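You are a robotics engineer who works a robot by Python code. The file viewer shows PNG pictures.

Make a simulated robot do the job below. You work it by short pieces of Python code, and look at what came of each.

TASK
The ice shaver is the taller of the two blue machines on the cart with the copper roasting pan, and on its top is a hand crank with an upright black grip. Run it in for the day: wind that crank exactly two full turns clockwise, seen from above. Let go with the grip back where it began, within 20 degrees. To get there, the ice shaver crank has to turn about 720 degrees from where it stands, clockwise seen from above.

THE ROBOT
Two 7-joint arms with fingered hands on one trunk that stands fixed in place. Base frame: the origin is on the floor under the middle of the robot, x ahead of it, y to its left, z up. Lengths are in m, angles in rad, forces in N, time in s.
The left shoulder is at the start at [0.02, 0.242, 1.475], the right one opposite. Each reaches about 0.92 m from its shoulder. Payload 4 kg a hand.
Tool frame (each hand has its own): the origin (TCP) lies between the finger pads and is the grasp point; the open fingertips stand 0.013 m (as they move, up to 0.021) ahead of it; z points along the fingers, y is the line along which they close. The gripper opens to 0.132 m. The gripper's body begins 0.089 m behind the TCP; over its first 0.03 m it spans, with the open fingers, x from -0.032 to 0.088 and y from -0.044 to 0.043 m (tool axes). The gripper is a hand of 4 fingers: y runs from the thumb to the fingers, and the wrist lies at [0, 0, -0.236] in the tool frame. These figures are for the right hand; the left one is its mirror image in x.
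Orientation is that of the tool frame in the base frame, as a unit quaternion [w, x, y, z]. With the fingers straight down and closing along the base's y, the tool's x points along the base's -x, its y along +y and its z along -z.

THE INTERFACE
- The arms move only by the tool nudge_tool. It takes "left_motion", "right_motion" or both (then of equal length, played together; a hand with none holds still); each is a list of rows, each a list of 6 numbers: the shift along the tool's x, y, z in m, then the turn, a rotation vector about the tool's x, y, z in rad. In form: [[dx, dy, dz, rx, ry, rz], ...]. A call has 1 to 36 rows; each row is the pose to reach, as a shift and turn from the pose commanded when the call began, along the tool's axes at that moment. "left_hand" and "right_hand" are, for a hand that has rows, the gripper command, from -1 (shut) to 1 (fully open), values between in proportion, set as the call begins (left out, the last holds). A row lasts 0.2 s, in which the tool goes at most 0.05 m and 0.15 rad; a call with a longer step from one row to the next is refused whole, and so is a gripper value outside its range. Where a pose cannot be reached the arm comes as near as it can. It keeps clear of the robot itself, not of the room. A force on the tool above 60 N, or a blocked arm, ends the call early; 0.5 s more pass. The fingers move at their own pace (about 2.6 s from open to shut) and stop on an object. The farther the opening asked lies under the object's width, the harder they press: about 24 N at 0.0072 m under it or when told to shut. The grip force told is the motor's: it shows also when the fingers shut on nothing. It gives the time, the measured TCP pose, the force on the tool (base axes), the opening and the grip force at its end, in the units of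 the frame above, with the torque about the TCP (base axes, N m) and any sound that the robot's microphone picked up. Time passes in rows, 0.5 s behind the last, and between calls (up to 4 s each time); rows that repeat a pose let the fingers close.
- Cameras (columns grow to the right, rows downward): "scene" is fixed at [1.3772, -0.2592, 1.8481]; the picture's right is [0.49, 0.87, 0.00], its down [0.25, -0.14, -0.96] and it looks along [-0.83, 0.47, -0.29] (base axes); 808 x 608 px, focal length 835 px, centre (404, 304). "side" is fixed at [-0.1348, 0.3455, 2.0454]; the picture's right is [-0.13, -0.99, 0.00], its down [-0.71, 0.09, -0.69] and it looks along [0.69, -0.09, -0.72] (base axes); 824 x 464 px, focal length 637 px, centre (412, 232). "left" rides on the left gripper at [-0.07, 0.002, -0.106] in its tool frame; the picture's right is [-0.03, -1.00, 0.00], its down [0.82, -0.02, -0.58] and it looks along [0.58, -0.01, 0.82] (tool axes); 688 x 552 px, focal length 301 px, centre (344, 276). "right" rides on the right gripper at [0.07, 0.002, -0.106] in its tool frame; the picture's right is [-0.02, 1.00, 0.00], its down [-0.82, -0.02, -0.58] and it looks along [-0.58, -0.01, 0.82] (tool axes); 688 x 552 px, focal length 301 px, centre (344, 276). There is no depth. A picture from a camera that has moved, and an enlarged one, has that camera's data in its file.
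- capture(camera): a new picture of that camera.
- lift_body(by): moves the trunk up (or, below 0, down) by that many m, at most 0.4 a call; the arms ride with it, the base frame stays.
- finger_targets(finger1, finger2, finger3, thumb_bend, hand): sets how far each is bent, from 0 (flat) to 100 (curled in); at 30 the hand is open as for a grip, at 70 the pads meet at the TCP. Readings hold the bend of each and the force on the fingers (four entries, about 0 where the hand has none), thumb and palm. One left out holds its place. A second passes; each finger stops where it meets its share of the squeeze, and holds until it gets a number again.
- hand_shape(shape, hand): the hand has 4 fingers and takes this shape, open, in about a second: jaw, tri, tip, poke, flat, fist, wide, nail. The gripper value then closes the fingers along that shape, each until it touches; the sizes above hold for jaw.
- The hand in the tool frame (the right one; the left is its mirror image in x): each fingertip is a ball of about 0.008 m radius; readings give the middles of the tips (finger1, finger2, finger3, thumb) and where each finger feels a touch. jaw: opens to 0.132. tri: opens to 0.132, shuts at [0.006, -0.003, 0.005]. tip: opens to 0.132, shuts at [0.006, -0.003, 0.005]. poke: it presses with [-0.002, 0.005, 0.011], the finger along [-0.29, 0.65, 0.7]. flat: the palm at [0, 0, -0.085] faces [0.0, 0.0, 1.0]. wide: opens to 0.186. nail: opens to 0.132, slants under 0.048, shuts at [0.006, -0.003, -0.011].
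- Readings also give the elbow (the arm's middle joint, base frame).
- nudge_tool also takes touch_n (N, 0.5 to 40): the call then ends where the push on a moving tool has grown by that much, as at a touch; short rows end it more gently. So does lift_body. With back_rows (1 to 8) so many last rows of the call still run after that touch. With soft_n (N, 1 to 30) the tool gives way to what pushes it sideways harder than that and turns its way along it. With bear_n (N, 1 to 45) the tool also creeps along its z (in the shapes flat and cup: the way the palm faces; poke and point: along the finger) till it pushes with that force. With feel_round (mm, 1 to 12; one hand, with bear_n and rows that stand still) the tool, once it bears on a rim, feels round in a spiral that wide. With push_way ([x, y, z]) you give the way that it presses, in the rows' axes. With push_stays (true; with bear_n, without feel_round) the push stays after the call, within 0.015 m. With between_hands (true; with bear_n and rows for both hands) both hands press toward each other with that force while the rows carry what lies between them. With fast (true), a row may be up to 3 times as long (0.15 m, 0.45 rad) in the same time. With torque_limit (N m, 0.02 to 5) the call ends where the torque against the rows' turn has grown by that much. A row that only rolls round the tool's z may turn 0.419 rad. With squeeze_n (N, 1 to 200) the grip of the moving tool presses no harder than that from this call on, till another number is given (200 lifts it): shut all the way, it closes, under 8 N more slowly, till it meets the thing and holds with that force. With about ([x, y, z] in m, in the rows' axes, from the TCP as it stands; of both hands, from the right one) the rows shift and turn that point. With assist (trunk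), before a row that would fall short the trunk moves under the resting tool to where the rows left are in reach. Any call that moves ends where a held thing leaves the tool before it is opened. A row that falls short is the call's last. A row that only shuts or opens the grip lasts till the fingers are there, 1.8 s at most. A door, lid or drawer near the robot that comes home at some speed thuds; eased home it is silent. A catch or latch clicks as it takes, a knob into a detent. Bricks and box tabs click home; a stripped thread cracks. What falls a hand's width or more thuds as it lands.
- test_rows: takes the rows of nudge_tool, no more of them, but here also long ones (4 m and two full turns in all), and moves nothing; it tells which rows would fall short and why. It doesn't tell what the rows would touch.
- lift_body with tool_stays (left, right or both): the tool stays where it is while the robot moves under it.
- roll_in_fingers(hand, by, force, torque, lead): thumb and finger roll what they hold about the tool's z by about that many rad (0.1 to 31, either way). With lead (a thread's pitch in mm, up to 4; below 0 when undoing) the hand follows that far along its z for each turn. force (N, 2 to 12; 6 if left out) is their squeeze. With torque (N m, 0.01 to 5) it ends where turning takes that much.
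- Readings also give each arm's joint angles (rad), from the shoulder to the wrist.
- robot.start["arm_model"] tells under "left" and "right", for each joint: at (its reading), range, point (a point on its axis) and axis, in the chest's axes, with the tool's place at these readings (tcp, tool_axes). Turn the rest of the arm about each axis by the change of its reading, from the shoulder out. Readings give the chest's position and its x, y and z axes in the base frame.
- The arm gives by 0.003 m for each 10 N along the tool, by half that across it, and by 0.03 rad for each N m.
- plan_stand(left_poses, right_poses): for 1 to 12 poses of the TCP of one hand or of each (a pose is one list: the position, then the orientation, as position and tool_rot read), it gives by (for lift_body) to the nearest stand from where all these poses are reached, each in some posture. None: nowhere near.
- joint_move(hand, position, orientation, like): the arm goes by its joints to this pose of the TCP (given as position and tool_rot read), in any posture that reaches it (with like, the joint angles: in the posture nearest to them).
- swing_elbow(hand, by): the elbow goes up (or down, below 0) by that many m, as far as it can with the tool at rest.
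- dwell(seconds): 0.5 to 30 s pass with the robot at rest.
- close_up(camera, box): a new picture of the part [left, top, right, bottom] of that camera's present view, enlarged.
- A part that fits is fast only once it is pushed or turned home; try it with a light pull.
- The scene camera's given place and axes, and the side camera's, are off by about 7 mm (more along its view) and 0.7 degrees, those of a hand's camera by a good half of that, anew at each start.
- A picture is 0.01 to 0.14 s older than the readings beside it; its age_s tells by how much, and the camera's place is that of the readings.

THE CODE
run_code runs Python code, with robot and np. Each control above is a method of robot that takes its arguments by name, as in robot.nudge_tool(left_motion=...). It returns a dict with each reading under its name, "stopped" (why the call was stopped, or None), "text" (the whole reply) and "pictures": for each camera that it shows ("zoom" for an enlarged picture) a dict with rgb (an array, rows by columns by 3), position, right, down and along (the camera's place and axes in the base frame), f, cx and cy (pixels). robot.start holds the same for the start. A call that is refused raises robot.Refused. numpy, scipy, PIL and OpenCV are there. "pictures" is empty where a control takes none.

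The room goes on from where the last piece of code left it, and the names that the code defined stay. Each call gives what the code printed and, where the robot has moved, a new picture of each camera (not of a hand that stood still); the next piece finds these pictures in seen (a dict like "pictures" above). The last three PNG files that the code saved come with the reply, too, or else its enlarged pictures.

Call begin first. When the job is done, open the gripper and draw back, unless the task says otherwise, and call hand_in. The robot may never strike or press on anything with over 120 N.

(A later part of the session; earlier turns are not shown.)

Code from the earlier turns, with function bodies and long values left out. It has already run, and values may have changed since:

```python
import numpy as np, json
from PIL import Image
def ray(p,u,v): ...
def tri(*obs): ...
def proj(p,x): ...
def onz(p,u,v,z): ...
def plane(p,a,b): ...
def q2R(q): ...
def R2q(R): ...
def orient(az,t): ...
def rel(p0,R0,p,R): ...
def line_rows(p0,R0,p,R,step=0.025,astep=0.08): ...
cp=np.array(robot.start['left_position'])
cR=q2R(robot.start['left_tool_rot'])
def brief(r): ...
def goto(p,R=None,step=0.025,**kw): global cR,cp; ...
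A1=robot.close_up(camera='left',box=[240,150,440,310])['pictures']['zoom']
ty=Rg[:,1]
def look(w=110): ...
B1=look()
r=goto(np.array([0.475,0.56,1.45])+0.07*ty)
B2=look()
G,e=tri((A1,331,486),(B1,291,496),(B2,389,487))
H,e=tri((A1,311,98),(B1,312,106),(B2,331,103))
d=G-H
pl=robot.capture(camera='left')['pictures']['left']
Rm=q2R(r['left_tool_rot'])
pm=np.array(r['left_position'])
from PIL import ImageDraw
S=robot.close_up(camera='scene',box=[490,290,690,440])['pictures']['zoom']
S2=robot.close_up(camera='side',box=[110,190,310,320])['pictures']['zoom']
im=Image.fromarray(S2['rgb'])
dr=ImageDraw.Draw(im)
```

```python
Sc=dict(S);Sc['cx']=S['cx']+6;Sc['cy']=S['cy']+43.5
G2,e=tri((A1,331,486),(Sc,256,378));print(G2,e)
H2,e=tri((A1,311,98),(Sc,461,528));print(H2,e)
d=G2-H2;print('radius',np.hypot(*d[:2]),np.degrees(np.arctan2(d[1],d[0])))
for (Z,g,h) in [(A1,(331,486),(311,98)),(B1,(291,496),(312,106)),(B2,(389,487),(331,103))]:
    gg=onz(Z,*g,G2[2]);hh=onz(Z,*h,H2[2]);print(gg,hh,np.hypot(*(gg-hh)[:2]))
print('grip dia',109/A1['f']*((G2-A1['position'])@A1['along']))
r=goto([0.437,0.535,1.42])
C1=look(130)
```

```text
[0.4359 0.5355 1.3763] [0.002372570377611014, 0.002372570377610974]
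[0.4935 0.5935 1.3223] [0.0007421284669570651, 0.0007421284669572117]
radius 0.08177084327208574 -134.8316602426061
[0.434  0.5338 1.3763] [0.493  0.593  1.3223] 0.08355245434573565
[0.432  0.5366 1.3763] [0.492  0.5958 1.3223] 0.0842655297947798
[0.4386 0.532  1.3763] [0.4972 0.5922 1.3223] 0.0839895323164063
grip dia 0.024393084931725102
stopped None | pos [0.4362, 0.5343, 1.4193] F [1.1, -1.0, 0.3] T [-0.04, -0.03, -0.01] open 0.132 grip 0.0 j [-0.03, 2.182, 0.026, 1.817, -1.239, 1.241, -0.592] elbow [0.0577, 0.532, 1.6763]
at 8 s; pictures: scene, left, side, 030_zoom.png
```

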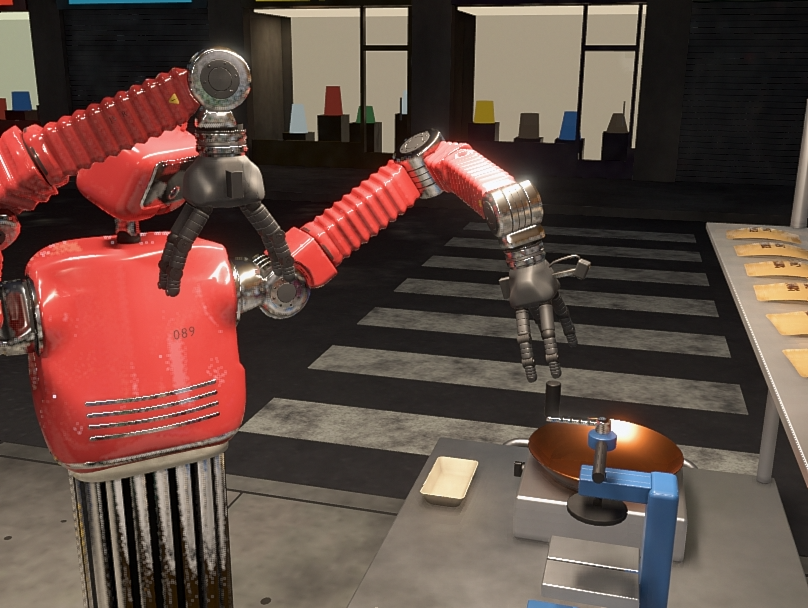

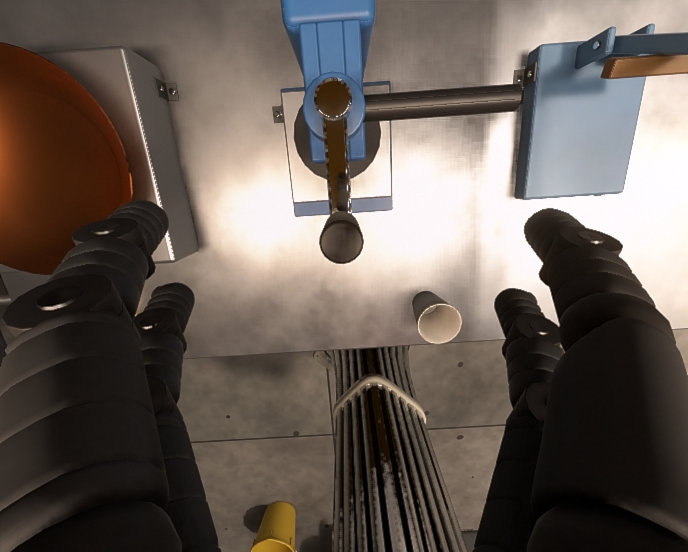

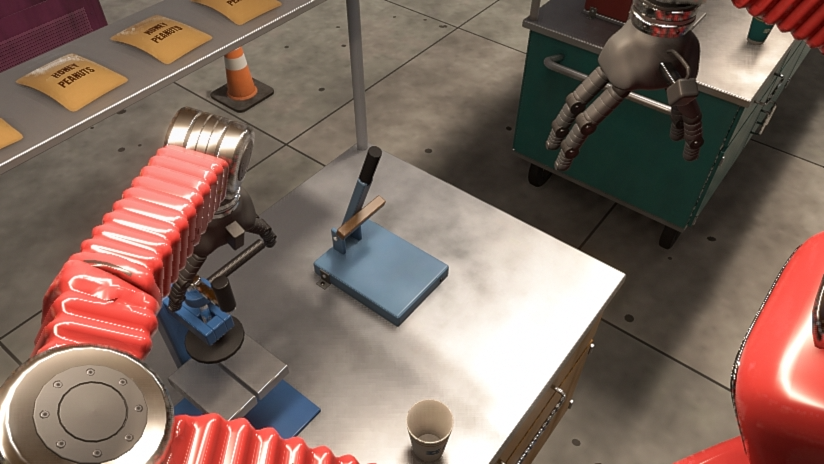

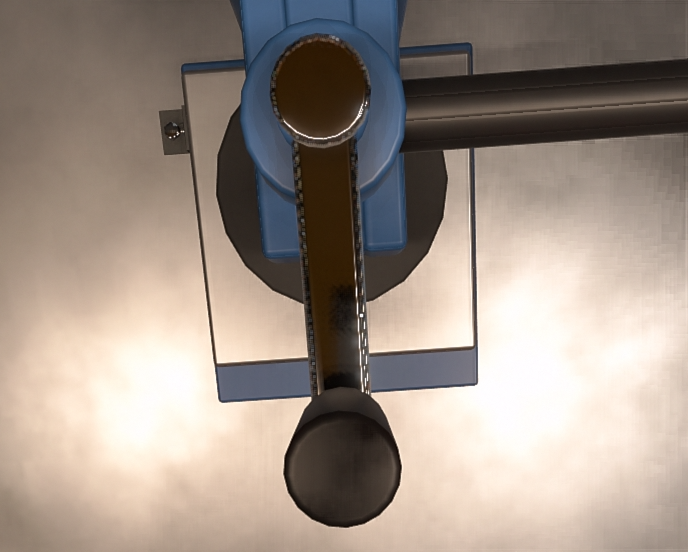

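```python
print('grip',tri((A1,331,486),(B1,291,496),(B2,389,487),(C1,343,469),(Sc,256,378)))
print('hub',tri((A1,311,98),(B1,312,106),(B2,331,103),(C1,321,90),(Sc,461,528)))
print(tri((A1,331,486),(C1,343,469)),tri((A1,311,98),(C1,321,90)))
for zt in (1.376,1.380,1.385):
    gg=onz(C1,343,469,zt);hh=onz(C1,321,90,zt-0.054);print(gg,hh,np.hypot(*(gg-hh)[:2]),'dia',117/C1['f']*((gg-C1['position'])@C1['along']))
r=goto([0.436,0.535,1.354],step=0.01,left_hand=0.0,touch_n=5)
S=robot.close_up(camera='scene',box=[490,300,690,450])['pictures']['zoom']
```

```text
grip (array([0.4368, 0.5354, 1.3788]), [0.002195019685113532, 0.003108258169396284, 0.00273239708807311, 0.001044397354681948, 0.0034004363806068986])
hub (array([0.4946, 0.5937, 1.3245]), [0.001707911697562276, 0.002491396863550453, 0.0024668875026982087, 0.001354326181005713, 0.0017740554910211678])
(array([0.4401, 0.5387, 1.3972]), [1.1372830833656148e-05, 1.1372830833715319e-05]) (array([0.4933, 0.5924, 1.3382]), [6.855172618750534e-05, 6.855172618743823e-05])
[0.4369 0.536  1.376 ] [0.4959 0.5951 1.322 ] 0.0835181398065289 dia 0.024711340460062358
[0.4375 0.5365 1.38  ] [0.4953 0.5944 1.326 ] 0.0818133763408216 dia 0.02411731785284932
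[0.4382 0.5371 1.385 ] [0.4945 0.5936 1.331 ] 0.07968242615421087 dia 0.02337478959383301
stopped None | pos [0.4358, 0.5339, 1.355] F [0.4, 0.8, -0.9] T [-0.03, 0.03, 0.01] open 0.0659 grip 0.2 j [-0.079, 2.126, -0.042, 1.895, -1.354, 1.127, -0.508] elbow [0.0656, 0.5437, 1.6557]
at 11 s; pictures: scene, left, side, 033_zoom.png
```

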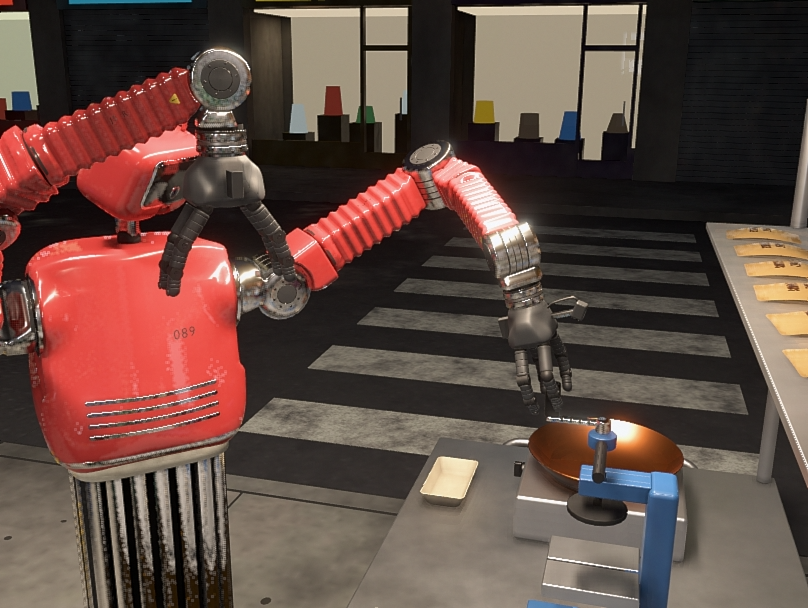

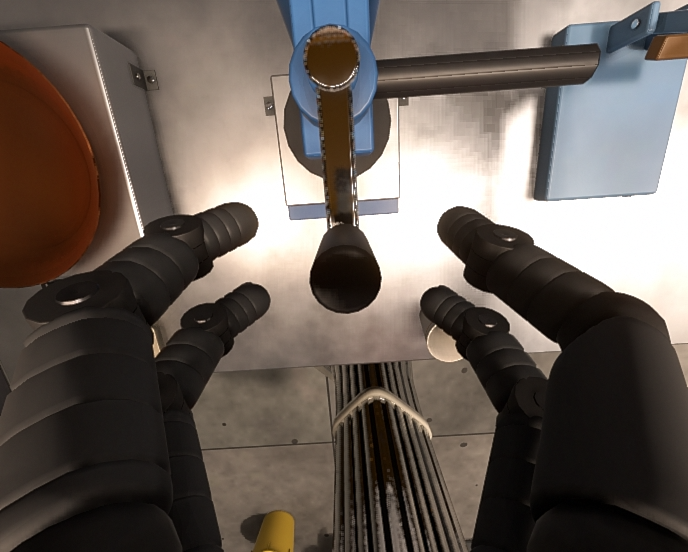

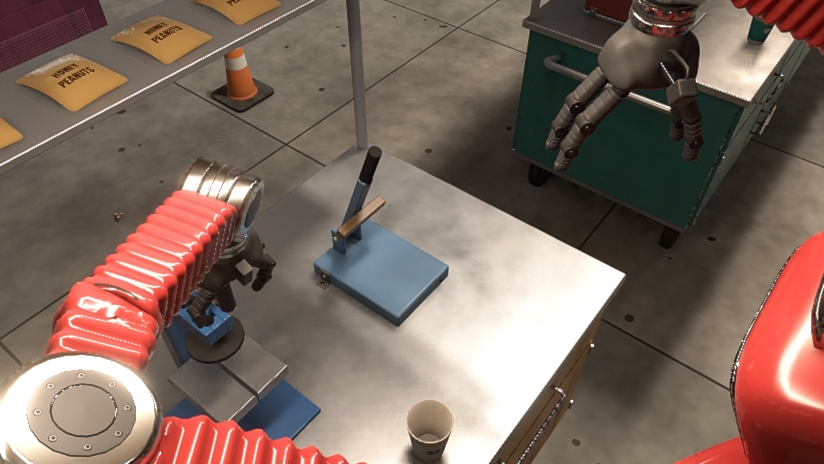

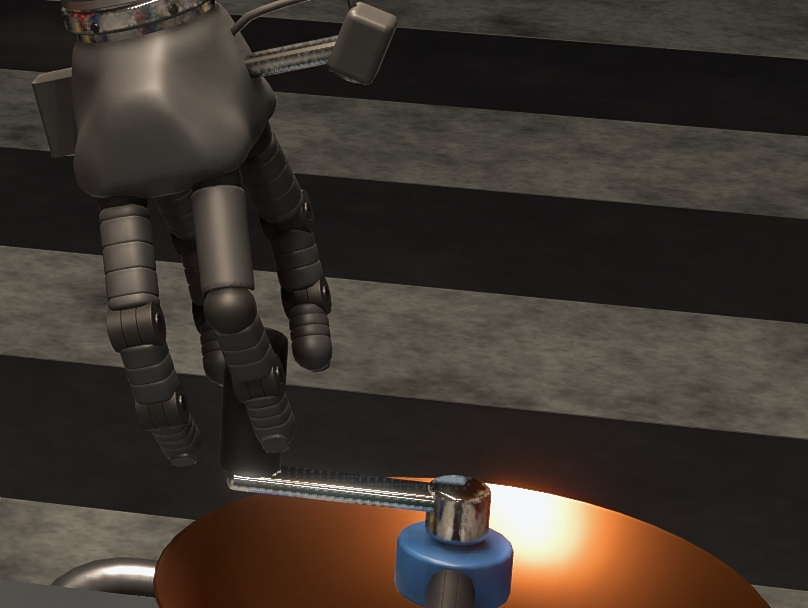

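```python
D1=robot.capture(camera='left')['pictures']['left']
r=goto([0.4362,0.5355,1.352],step=0.01)
r=robot.nudge_tool(left_motion=[[0,0,0,0,0,0]]*14,left_hand=-1,squeeze_n=8)
print(r['text'])
S=robot.close_up(camera='scene',box=[490,330,650,450])['pictures']['zoom']
L=robot.close_up(camera='left',box=[240,170,450,350])['pictures']['zoom']
```

```text
stopped None | pos [0.4355, 0.535, 1.3515] F [0.5, 0.4, 0.1] T [-0.01, 0.0, 0.01] open 0.0659 grip 0.1 j [-0.084, 2.124, -0.04, 1.894, -1.358, 1.122, -0.506] elbow [0.0653, 0.5429, 1.654]
clock: 17.0
left_position: [0.4373, 0.5359, 1.3518]
left_tool_rot: [0.145, -0.338, 0.928, 0.055]
left_force: [1.0, 1.6, 0.6]
left_mean force: [1.06, 1.13, 0.07]
left_torque: [0.07, 0.05, -0.02]
left_opening: 0.0001
left_grip_force: 8.4
left_shape: jaw
left_bend: [70.0, 71.0, 71.0, 70.0]
left_finger forces: [0.0, 0.1, 0.0, 0.0, 0.3, 0.0]
left_fingertips: [[-0.0184, 0.0079, 0.0052], [0.0183, 0.0063, 0.0049], [0.0176, -0.0039, 0.004], [-0.0188, -0.0045, 0.0051]]
left_joint angles: [-0.086, 2.124, -0.04, 1.892, -1.358, 1.124, -0.508]
left_elbow: [0.0653, 0.5429, 1.654]
right_position: [0.3982, 0.0402, 1.5959]
right_tool_rot: [-0.001, 0.0, 1.0, 0.0]
right_force: [0.2, 0.4, -0.9]
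right_mean force: [0.03, -0.02, -0.03]
right_torque: [-0.01, -0.04, 0.0]
right_opening: 0.1319
right_grip_force: 0.0
right_shape: jaw
right_bend: [30.0, 30.0, 30.0, 30.0]
right_finger forces: [0.0, 0.0, 0.0, 0.1, 0.0, 0.1]
right_fingertips: [[0.0177, 0.0738, 0.0044], [-0.0184, 0.0742, 0.0047], [-0.0185, -0.0741, 0.0046], [0.0188, -0.0735, 0.005]]
right_joint angles: [2.201, 0.075, -1.356, 1.225, 2.122, -1.983, -0.232]
right_elbow: [0.3061, -0.2405, 1.6882]
left joints allow a turn about the tool's z of: [2.443, -3.665]
trunk travel left (down, up): [-0.7, 0.055]
chest position: [0.003, 0.001, 1.474]
chest axes: [[1.0, 0.0, -0.002], [0.0, 1.0, -0.0004], [0.002, 0.0004, 1.0]]
at 17 s; pictures: scene, left, side, 038_zoom.png, 039_zoom.png
```

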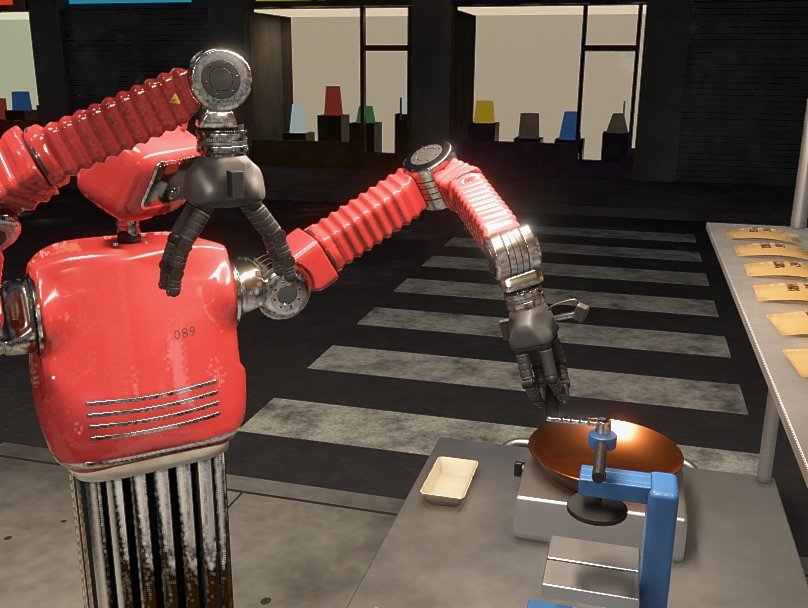

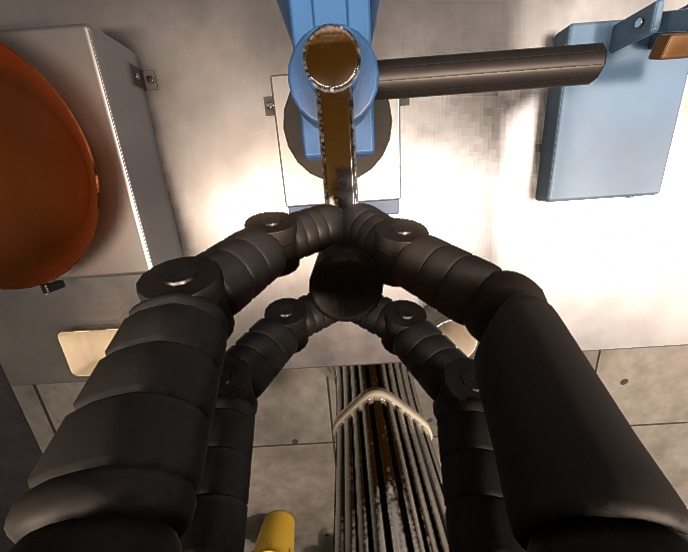

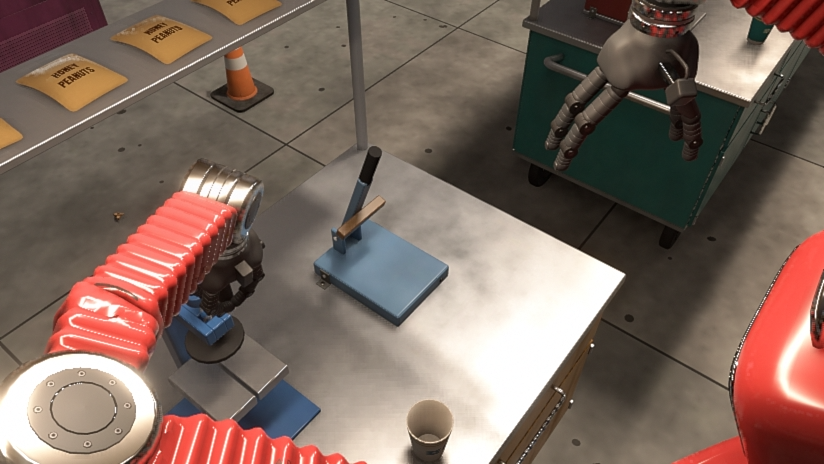

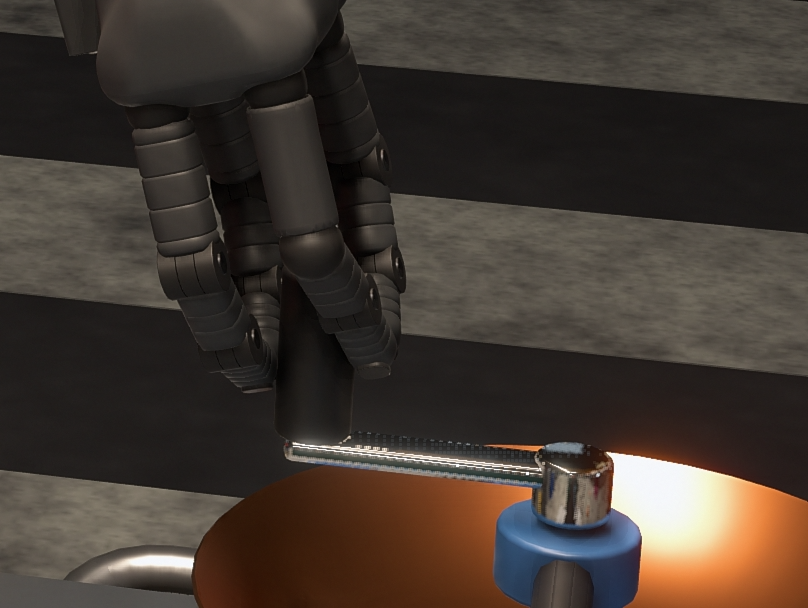

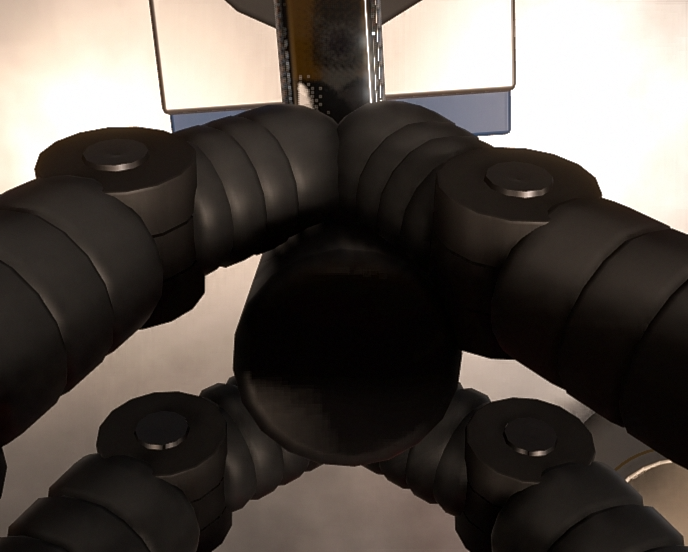

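```python
r=robot.nudge_tool(left_motion=[[0,0,0,0,0,0]]*7,left_hand=0.0);brief(r)
Rg=orient(40,45)
hub=np.array([0.4952,0.5942]);rad=0.0818;th0=np.radians(-134.9)
out=np.array([np.cos(np.radians(40)),np.sin(np.radians(40))])
def tcp_at(th,z=1.356):
    g=hub+rad*np.array([np.cos(th),np.sin(th)])
    return np.r_[g-0.002*out,z]
rows=[rel(cp,cR,tcp_at(th0),Rg)]+[rel(cp,cR,tcp_at(th0-k*np.pi/8),Rg) for k in range(1,33)]
t=robot.test_rows(left_motion=rows)['text'];print(t)
if 'every row is in reach' in t:
    r=goto(tcp_at(th0),Rg,touch_n=5)
    S=robot.close_up(camera='scene',box=[470,330,630,450])['pictures']['zoom']
```

```text
stopped None | pos [0.4364, 0.5364, 1.3526] F [-0.3, -0.6, 0.3] T [-0.05, 0.03, 0.01] open 0.0656 grip 0.0 j [-0.082, 2.124, -0.042, 1.894, -1.358, 1.122, -0.506] elbow [0.0667, 0.5452, 1.654]
every row is in reach
left fingertips at the last pose, as now bent (base frame): [[0.422, 0.577, 1.366], [0.403, 0.561, 1.34], [0.455, 0.498, 1.341], [0.475, 0.514, 1.366]]
stopped None | pos [0.4361, 0.5347, 1.3584] F [0.3, -0.7, -0.2] T [0.03, -0.01, 0.0] open 0.0656 grip 0.0 j [0.098, 2.143, -0.269, 2.262, -2.091, 0.991, 0.096] elbow [0.0343, 0.5422, 1.6616]
at 21 s; pictures: scene, left, side, 044_zoom.png
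```

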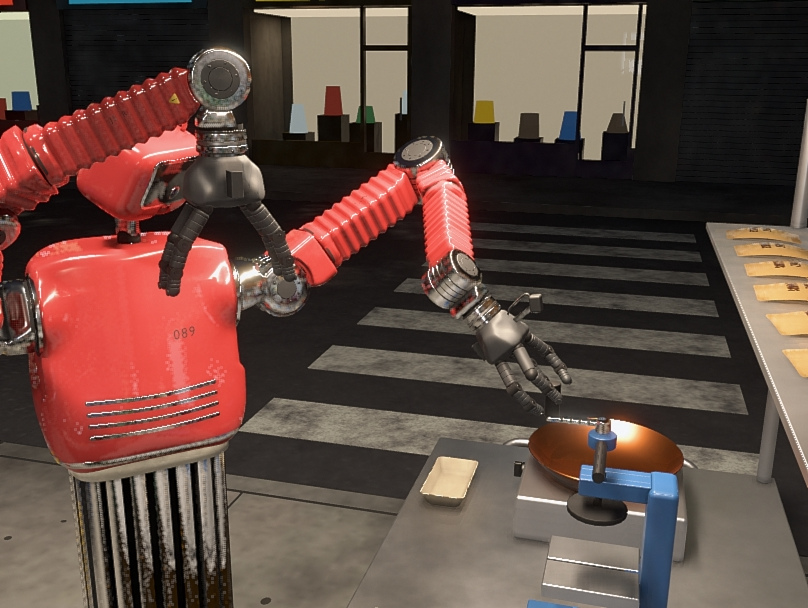

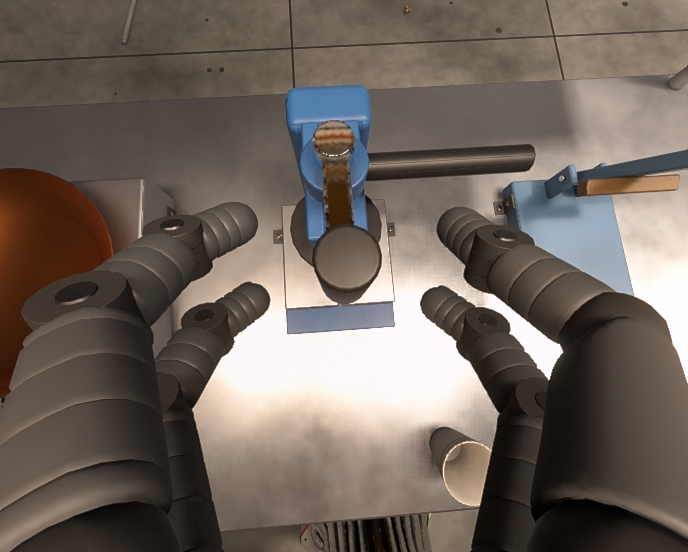

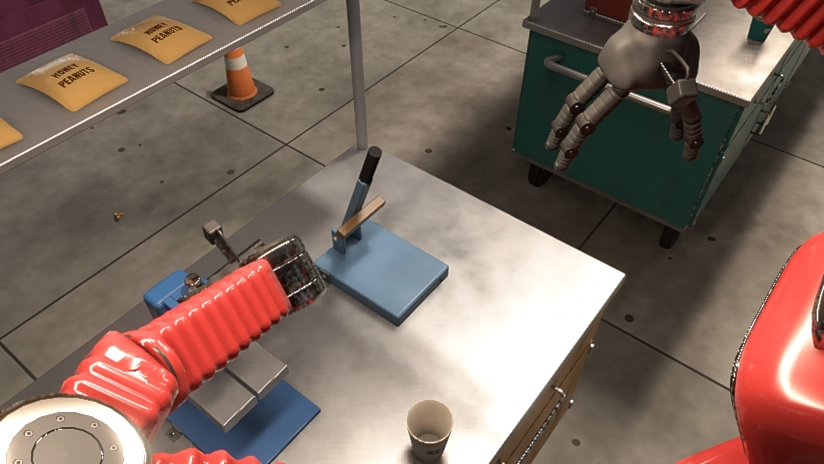

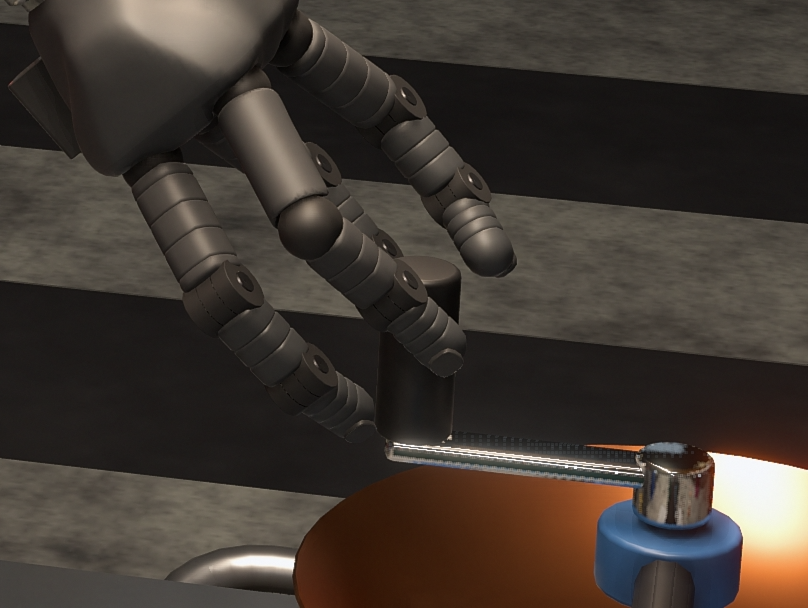

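```python
r=goto(tcp_at(th0,1.355),step=0.01)
r=robot.nudge_tool(left_motion=[[0,0,0,0,0,0]]*14,left_hand=-1,squeeze_n=10)
print('\n'.join(l for l in r['text'].split('\n') if not l.startswith('right')))
S=robot.close_up(camera='scene',box=[470,330,630,450])['pictures']['zoom']
L=robot.close_up(camera='left',box=[240,170,450,350])['pictures']['zoom']
```

```text
stopped None | pos [0.4375, 0.5342, 1.356] F [-0.4, 0.5, -0.3] T [-0.01, 0.01, 0.01] open 0.0656 grip 0.1 j [0.093, 2.14, -0.267, 2.262, -2.094, 0.993, 0.096] elbow [0.0321, 0.5463, 1.6588]
clock: 26.3
left_position: [0.4377, 0.5343, 1.3557]
left_tool_rot: [0.355, -0.317, 0.87, 0.129]
left_force: [1.0, -0.6, 0.1]
left_mean force: [0.37, 0.19, 0.01]
left_torque: [-0.07, 0.21, -0.01]
left_opening: 0.0074
left_grip_force: 10.9
left_shape: jaw
left_bend: [68.0, 67.0, 68.0, 68.0]
left_finger forces: [7.7, 10.6, 8.7, 0.0, 8.6, 0.0]
left_fingertips: [[-0.0178, 0.0105, 0.0042], [0.0184, 0.0138, 0.0053], [0.018, -0.0118, 0.0044], [-0.018, -0.0094, 0.0051]]
left_touch: [[-0.0154, 0.0083, 0.0011], [0.0149, 0.0102, 0.0104], [0.0144, -0.0089, 0.011], [-0.0166, -0.0087, -0.0007]]
left_joint angles: [0.089, 2.142, -0.264, 2.258, -2.084, 0.991, 0.089]
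left_elbow: [0.0345, 0.5396, 1.6618]
left joints allow a turn about the tool's z of: [3.491, -3.142]
trunk travel left (down, up): [-0.7, 0.055]
chest position: [0.0005, -0.0005, 1.4739]
chest axes: [[1.0, 0.0, -0.0018], [0.0, 1.0, -0.0001], [0.0018, 0.0001, 1.0]]
at 26 s; pictures: scene, left, side, 048_zoom.png, 049_zoom.png
```

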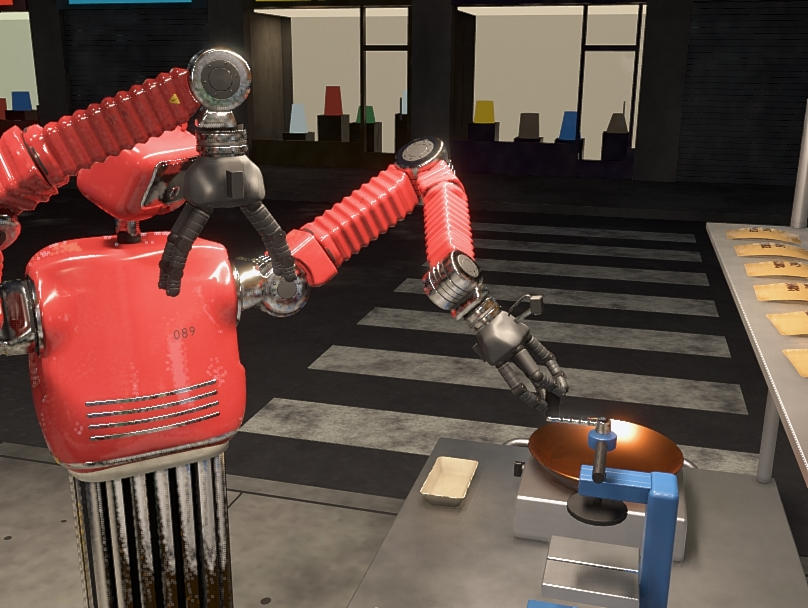

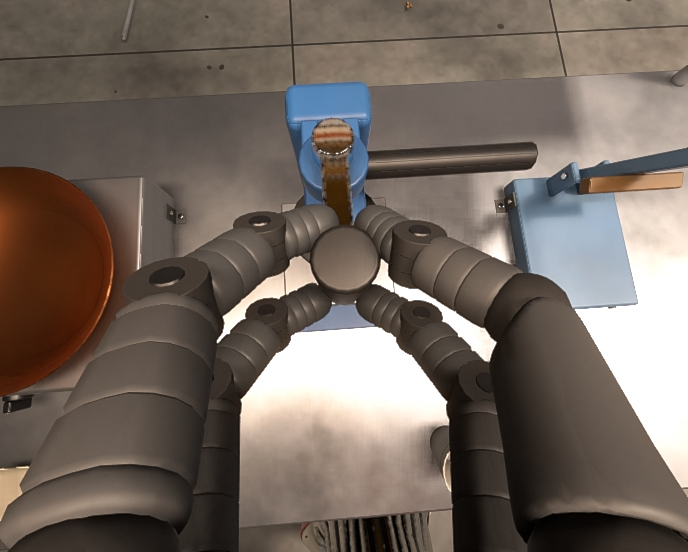

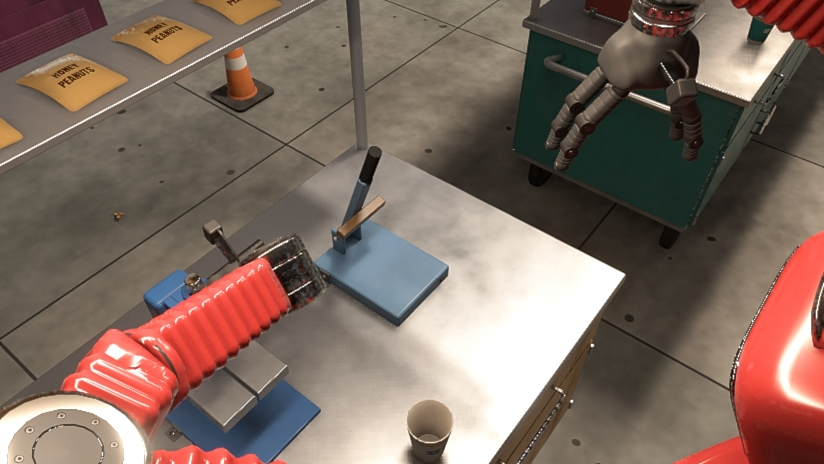

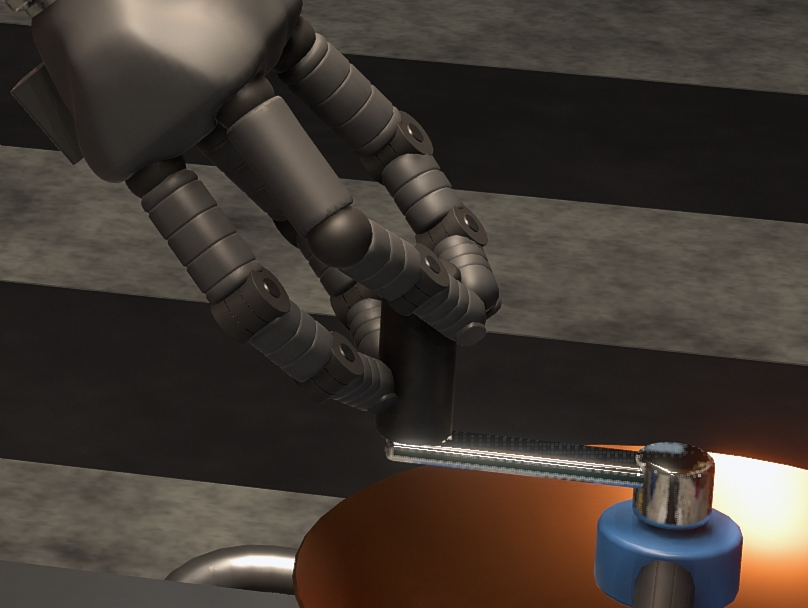

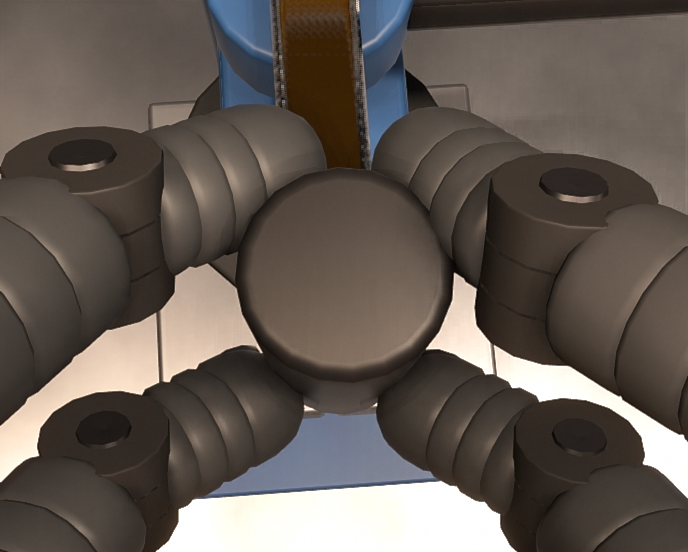

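```python
turned=0.0
log=[]
zc=1.355
def wind(deg,stepdeg=3.0,**kw):
    global cp,cR,turned
    n=int(np.ceil(abs(deg)/stepdeg))
    pts=[tcp_at(th0-np.radians(turned+deg*(i+1)/n),zc) for i in range(n)]
    rows=[rel(cp,cR,p,Rg) for p in pts]
    rows+= [rows[-1]]*2
    r=robot.nudge_tool(left_motion=rows,**kw)
    pm=np.array(r['left_position']);g=pm[:2]+0.002*out-hub
    th=np.arctan2(g[1],g[0])
    meas=turned+deg+((np.degrees(th0-th)-(turned+deg)+180)%360-180)
    if r['stopped'] is None:
        cp=pts[-1];cR=Rg;turned+=deg
    else:
        cp=pm;cR=q2R(r['left_tool_rot']);turned=meas
    er=np.array([np.cos(th),np.sin(th),0]);et=np.array([np.sin(th),-np.cos(th),0])
    F=np.array(r.get('left_mean force',r['left_force']))
    print(f"cmd {turned:.1f} meas {meas:.1f} r {np.hypot(*g):.4f} z {pm[2]:.4f} Fr {F@er:.1f} Ft {F@et:.1f} Fz {F[2]:.1f} T {r['left_torque']} open {r['left_opening']} ff {r['left_finger forces']} stop {r['stopped']}", [l for l in r['text'].split('\n') if 'sound' in l.lower() or 'heard' in l.lower()])
    log.append((turned,meas,pm,F))
    return r
r=wind(10,2,touch_n=15)
if r['stopped'] is None: r=wind(20,2.5,touch_n=15)
print('\n'.join(l for l in r['text'].split('\n') if not l.startswith('right')))
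```

```text
cmd 10.0 meas 8.0 r 0.0804 z 1.3564 Fr -2.7 Ft -4.2 Fz 0.4 T [-0.13, 0.28, -0.22] open 0.0075 ff [12.1, 8.0, 12.9, 0.1, 7.9, 0.0] stop None []
cmd 30.0 meas 26.8 r 0.0795 z 1.3562 Fr -4.0 Ft -6.4 Fz 0.2 T [-0.24, 0.46, -0.39] open 0.0072 ff [17.5, 11.0, 17.6, 0.0, 7.2, 0.1] stop None []
clock: 30.1
left_position: [0.4182, 0.5679, 1.3562]
left_tool_rot: [0.352, -0.31, 0.874, 0.124]
left_force: [6.0, -5.6, 0.0]
left_mean force: [5.85, -4.84, 0.22]
left_torque: [-0.24, 0.46, -0.39]
left_opening: 0.0072
left_grip_force: 9.5
left_shape: jaw
left_bend: [70.0, 66.0, 68.0, 68.0]
left_finger forces: [17.5, 11.0, 17.6, 0.0, 7.2, 0.1]
left_fingertips: [[-0.0176, 0.0084, 0.0048], [0.0184, 0.0142, 0.0056], [0.0188, -0.012, 0.0038], [-0.018, -0.0092, 0.004]]
left_touch: [[-0.0155, 0.0087, 0.0006], [0.0165, 0.0108, 0.0082], [0.0138, -0.0092, 0.0112], [-0.0161, -0.008, -0.0024]]
left_joint angles: [0.246, 2.178, -0.471, 2.238, -2.066, 0.867, -0.014]
left_elbow: [0.0047, 0.54, 1.6668]
left joints allow a turn about the tool's z of: [3.316, -3.142]
trunk travel left (down, up): [-0.7, 0.055]
chest position: [0.0028, -0.0009, 1.4731]
chest axes: [[1.0, 0.0, -0.0026], [0.0, 1.0, 0.0005], [0.0026, -0.0005, 1.0]]
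at 30 s; pictures: scene, left, side
```

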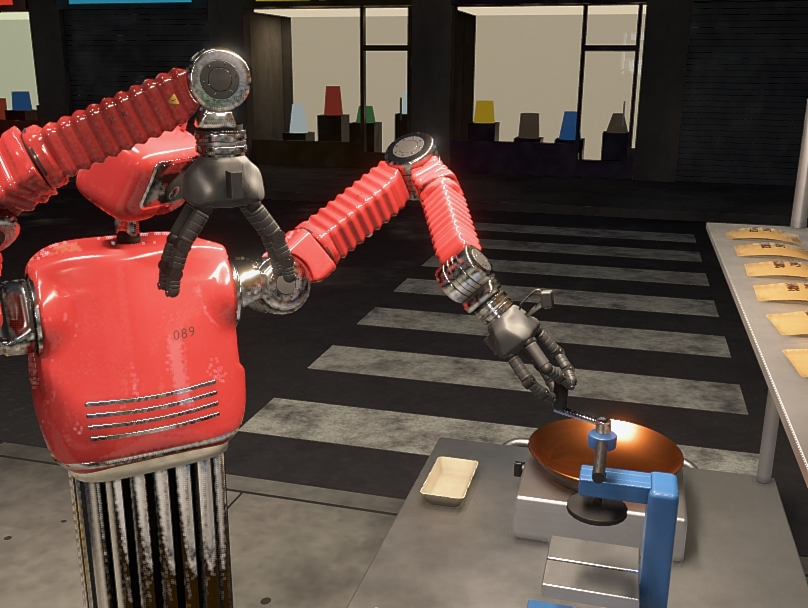

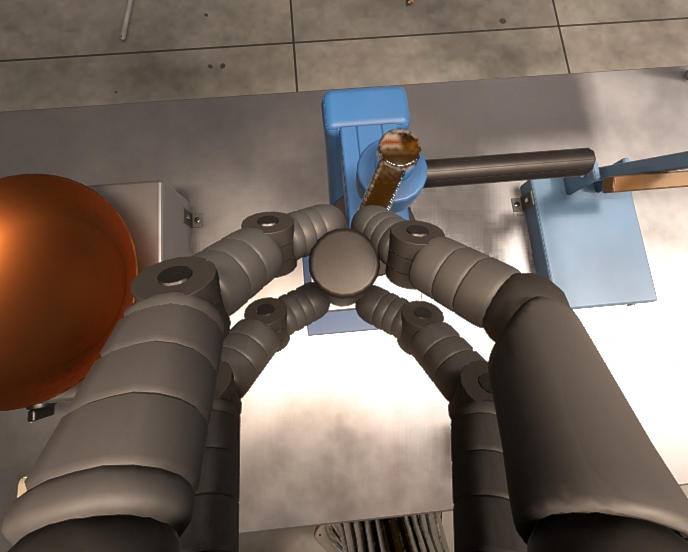

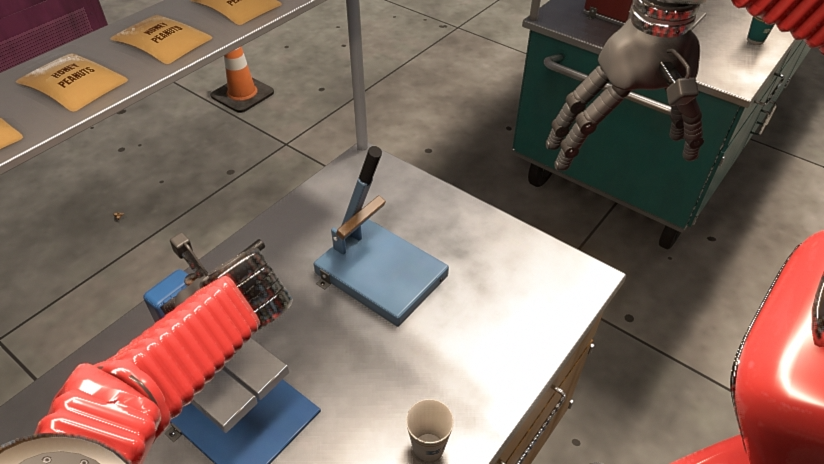

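```python
r=robot.nudge_tool(left_motion=[[0,0,0,0,0,0]]*5,left_hand=-0.845)
brief(r);print(r['left_finger forces'],r['left_fingertips'])
for k in range(2):
    r=wind(30,3,touch_n=15)
    if r['stopped']: break
print(r['left_fingertips'])
```

```text
stopped None | pos [0.4185, 0.5677, 1.3557] F [1.0, -0.3, 1.9] T [-0.08, 0.06, 0.0] open 0.0108 grip 0.0 j [0.237, 2.18, -0.463, 2.225, -2.035, 0.857, -0.051] elbow [0.0012, 0.5407, 1.6662]
[2.9, 2.1, 1.9, 0.0, 1.4, 0.0] [[-0.0173, 0.0102, 0.0053], [0.0175, 0.0158, 0.0065], [0.0176, -0.0133, 0.0038], [-0.0187, -0.0098, 0.0047]]
cmd 60.0 meas 57.8 r 0.0798 z 1.3560 Fr -6.0 Ft -3.1 Fz -0.0 T [-0.06, 0.21, -0.16] open 0.0101 ff [5.6, 0.7, 6.2, 0.1, 5.2, 0.0] stop None []
cmd 90.0 meas 88.0 r 0.0779 z 1.3569 Fr -4.6 Ft -2.9 Fz 0.5 T [-0.03, 0.12, -0.1] open 0.009 ff [1.7, 2.0, 5.1, 0.1, 4.1, 0.0] stop None []
[[-0.0183, 0.0106, 0.0031], [0.0181, 0.0157, 0.0058], [0.0175, -0.014, 0.0053], [-0.0179, -0.0088, 0.0046]]
at 38 s; pictures: scene, left, side
```

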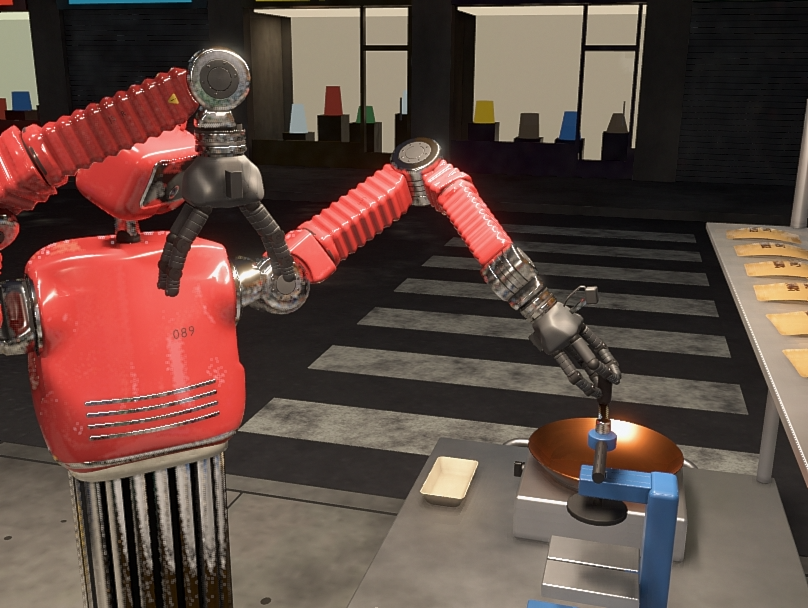

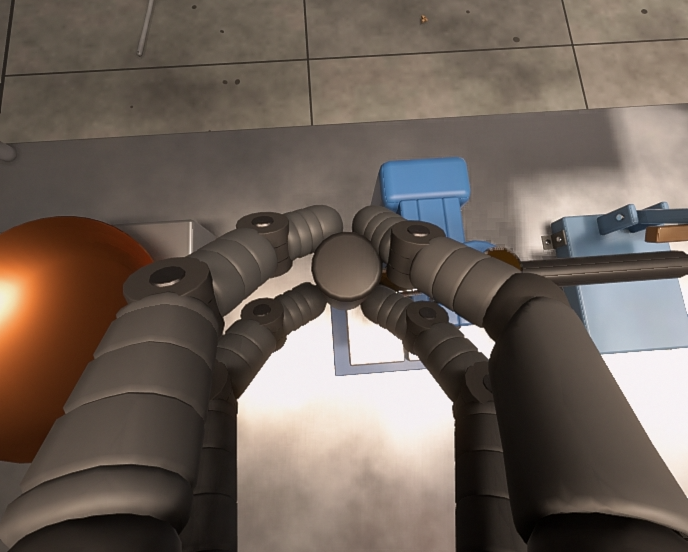

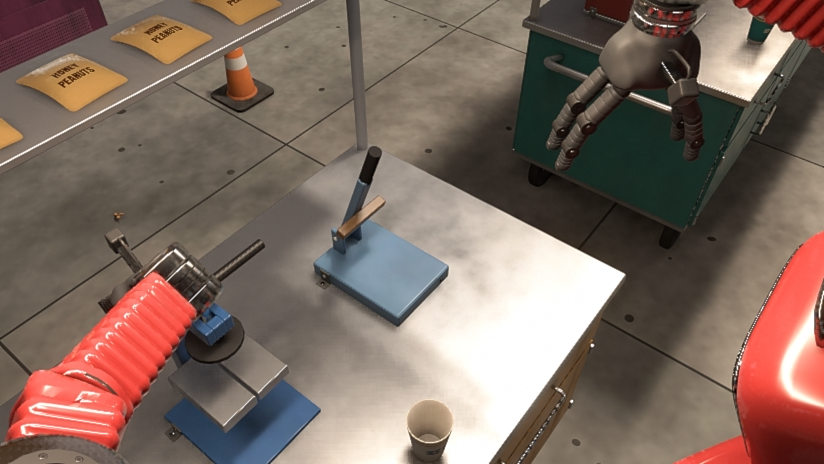

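```python
rad=0.0798
for k in range(3):
    r=wind(30,3,touch_n=15)
    if r['stopped']: break
S=robot.close_up(camera='scene',box=[520,290,760,470])['pictures']['zoom']
```

```text
cmd 120.0 meas 117.8 r 0.0804 z 1.3545 Fr -1.9 Ft -2.8 Fz 0.4 T [-0.06, 0.13, -0.1] open 0.0103 ff [2.0, 4.6, 5.6, 0.0, 1.8, 0.1] stop None []
cmd 150.0 meas 148.8 r 0.0811 z 1.3555 Fr 0.4 Ft -3.1 Fz 0.6 T [0.01, 0.16, -0.12] open 0.0096 ff [3.0, 5.1, 5.2, 0.0, 1.3, 0.1] stop None []
cmd 180.0 meas 177.4 r 0.0806 z 1.3541 Fr 1.0 Ft -2.7 Fz 0.7 T [-0.01, 0.16, -0.12] open 0.0102 ff [3.4, 5.6, 4.2, 0.0, 1.8, 0.0] stop None []
at 47 s; pictures: scene, left, side, 061_zoom.png
```

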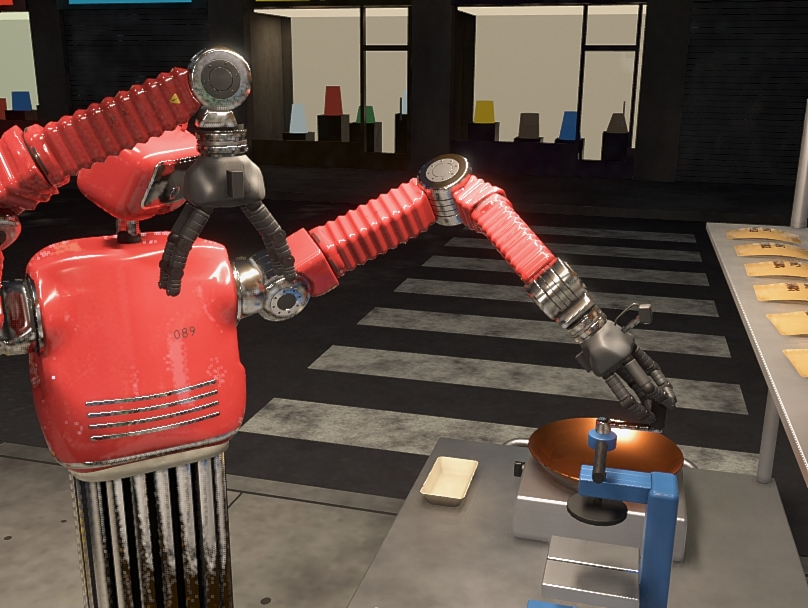

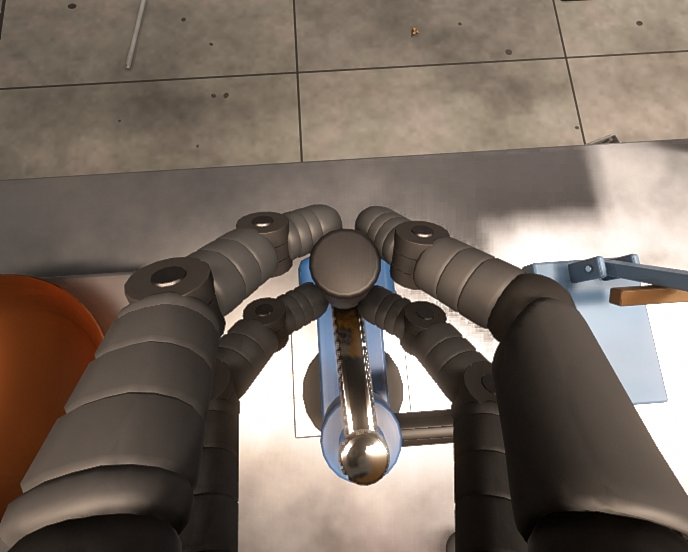

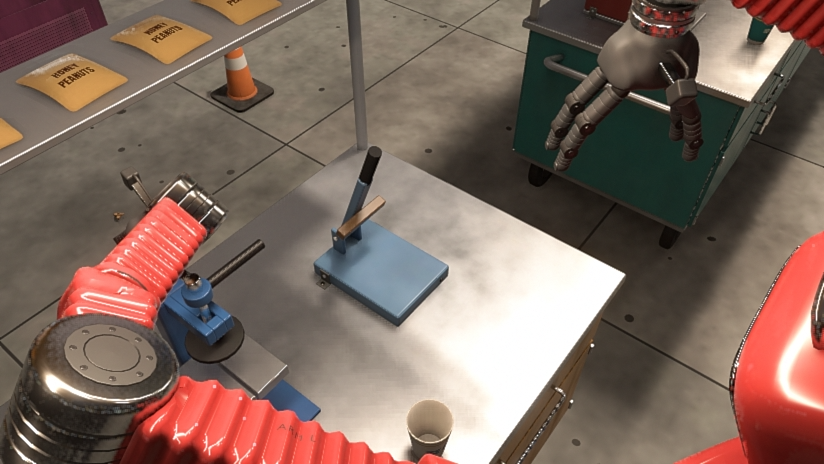

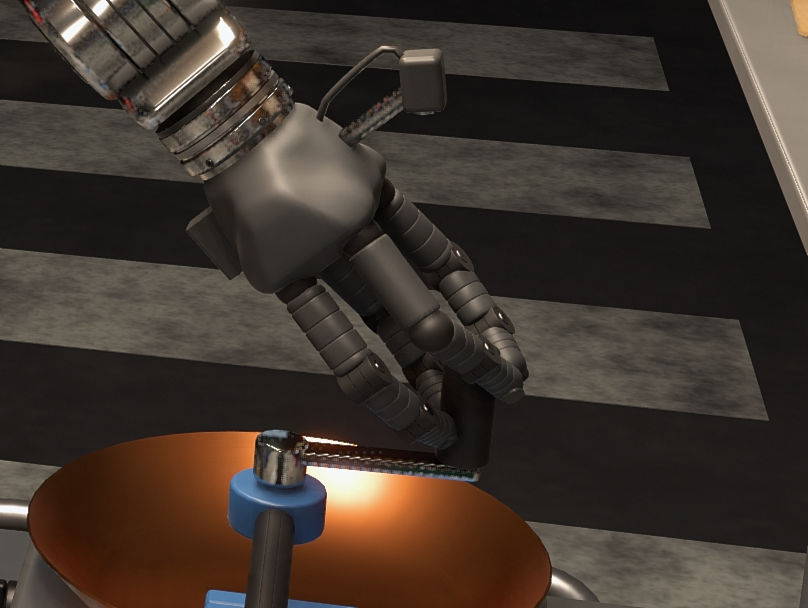

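```python
for k in range(4):
    r=wind(45,3,touch_n=15)
    if r['stopped']: break
    if k==1: Image.fromarray(robot.capture(camera='left')['pictures']['left']['rgb']).save('q270.png')
print(r['left_joint angles'],r['left_elbow'])
```

```text
cmd 225.0 meas 222.8 r 0.0820 z 1.3547 Fr 3.2 Ft -3.5 Fz -0.0 T [0.02, 0.25, -0.21] open 0.0082 ff [7.9, 5.6, 4.2, 0.0, 3.6, 0.0] stop None []
cmd 270.0 meas 268.2 r 0.0802 z 1.3545 Fr 2.9 Ft -2.7 Fz -0.8 T [0.05, 0.17, -0.14] open 0.0101 ff [4.2, 3.2, 2.6, 0.0, 4.7, 0.0] stop None []
cmd 315.0 meas 314.0 r 0.0796 z 1.3549 Fr 2.9 Ft -3.2 Fz -0.1 T [-0.02, 0.21, -0.17] open 0.0095 ff [5.9, 3.4, 5.6, 0.0, 4.8, 0.0] stop None []
cmd 360.0 meas 359.0 r 0.0777 z 1.3554 Fr -0.8 Ft -2.9 Fz 2.0 T [-0.01, 0.24, -0.12] open 0.0107 ff [4.3, 3.6, 4.0, 0.0, 4.8, 0.1] stop None []
[0.08, 2.149, -0.265, 2.255, -2.093, 0.977, 0.094] [0.0335, 0.5426, 1.6607]
at 62 s; pictures: scene, left, side, q270.png
```

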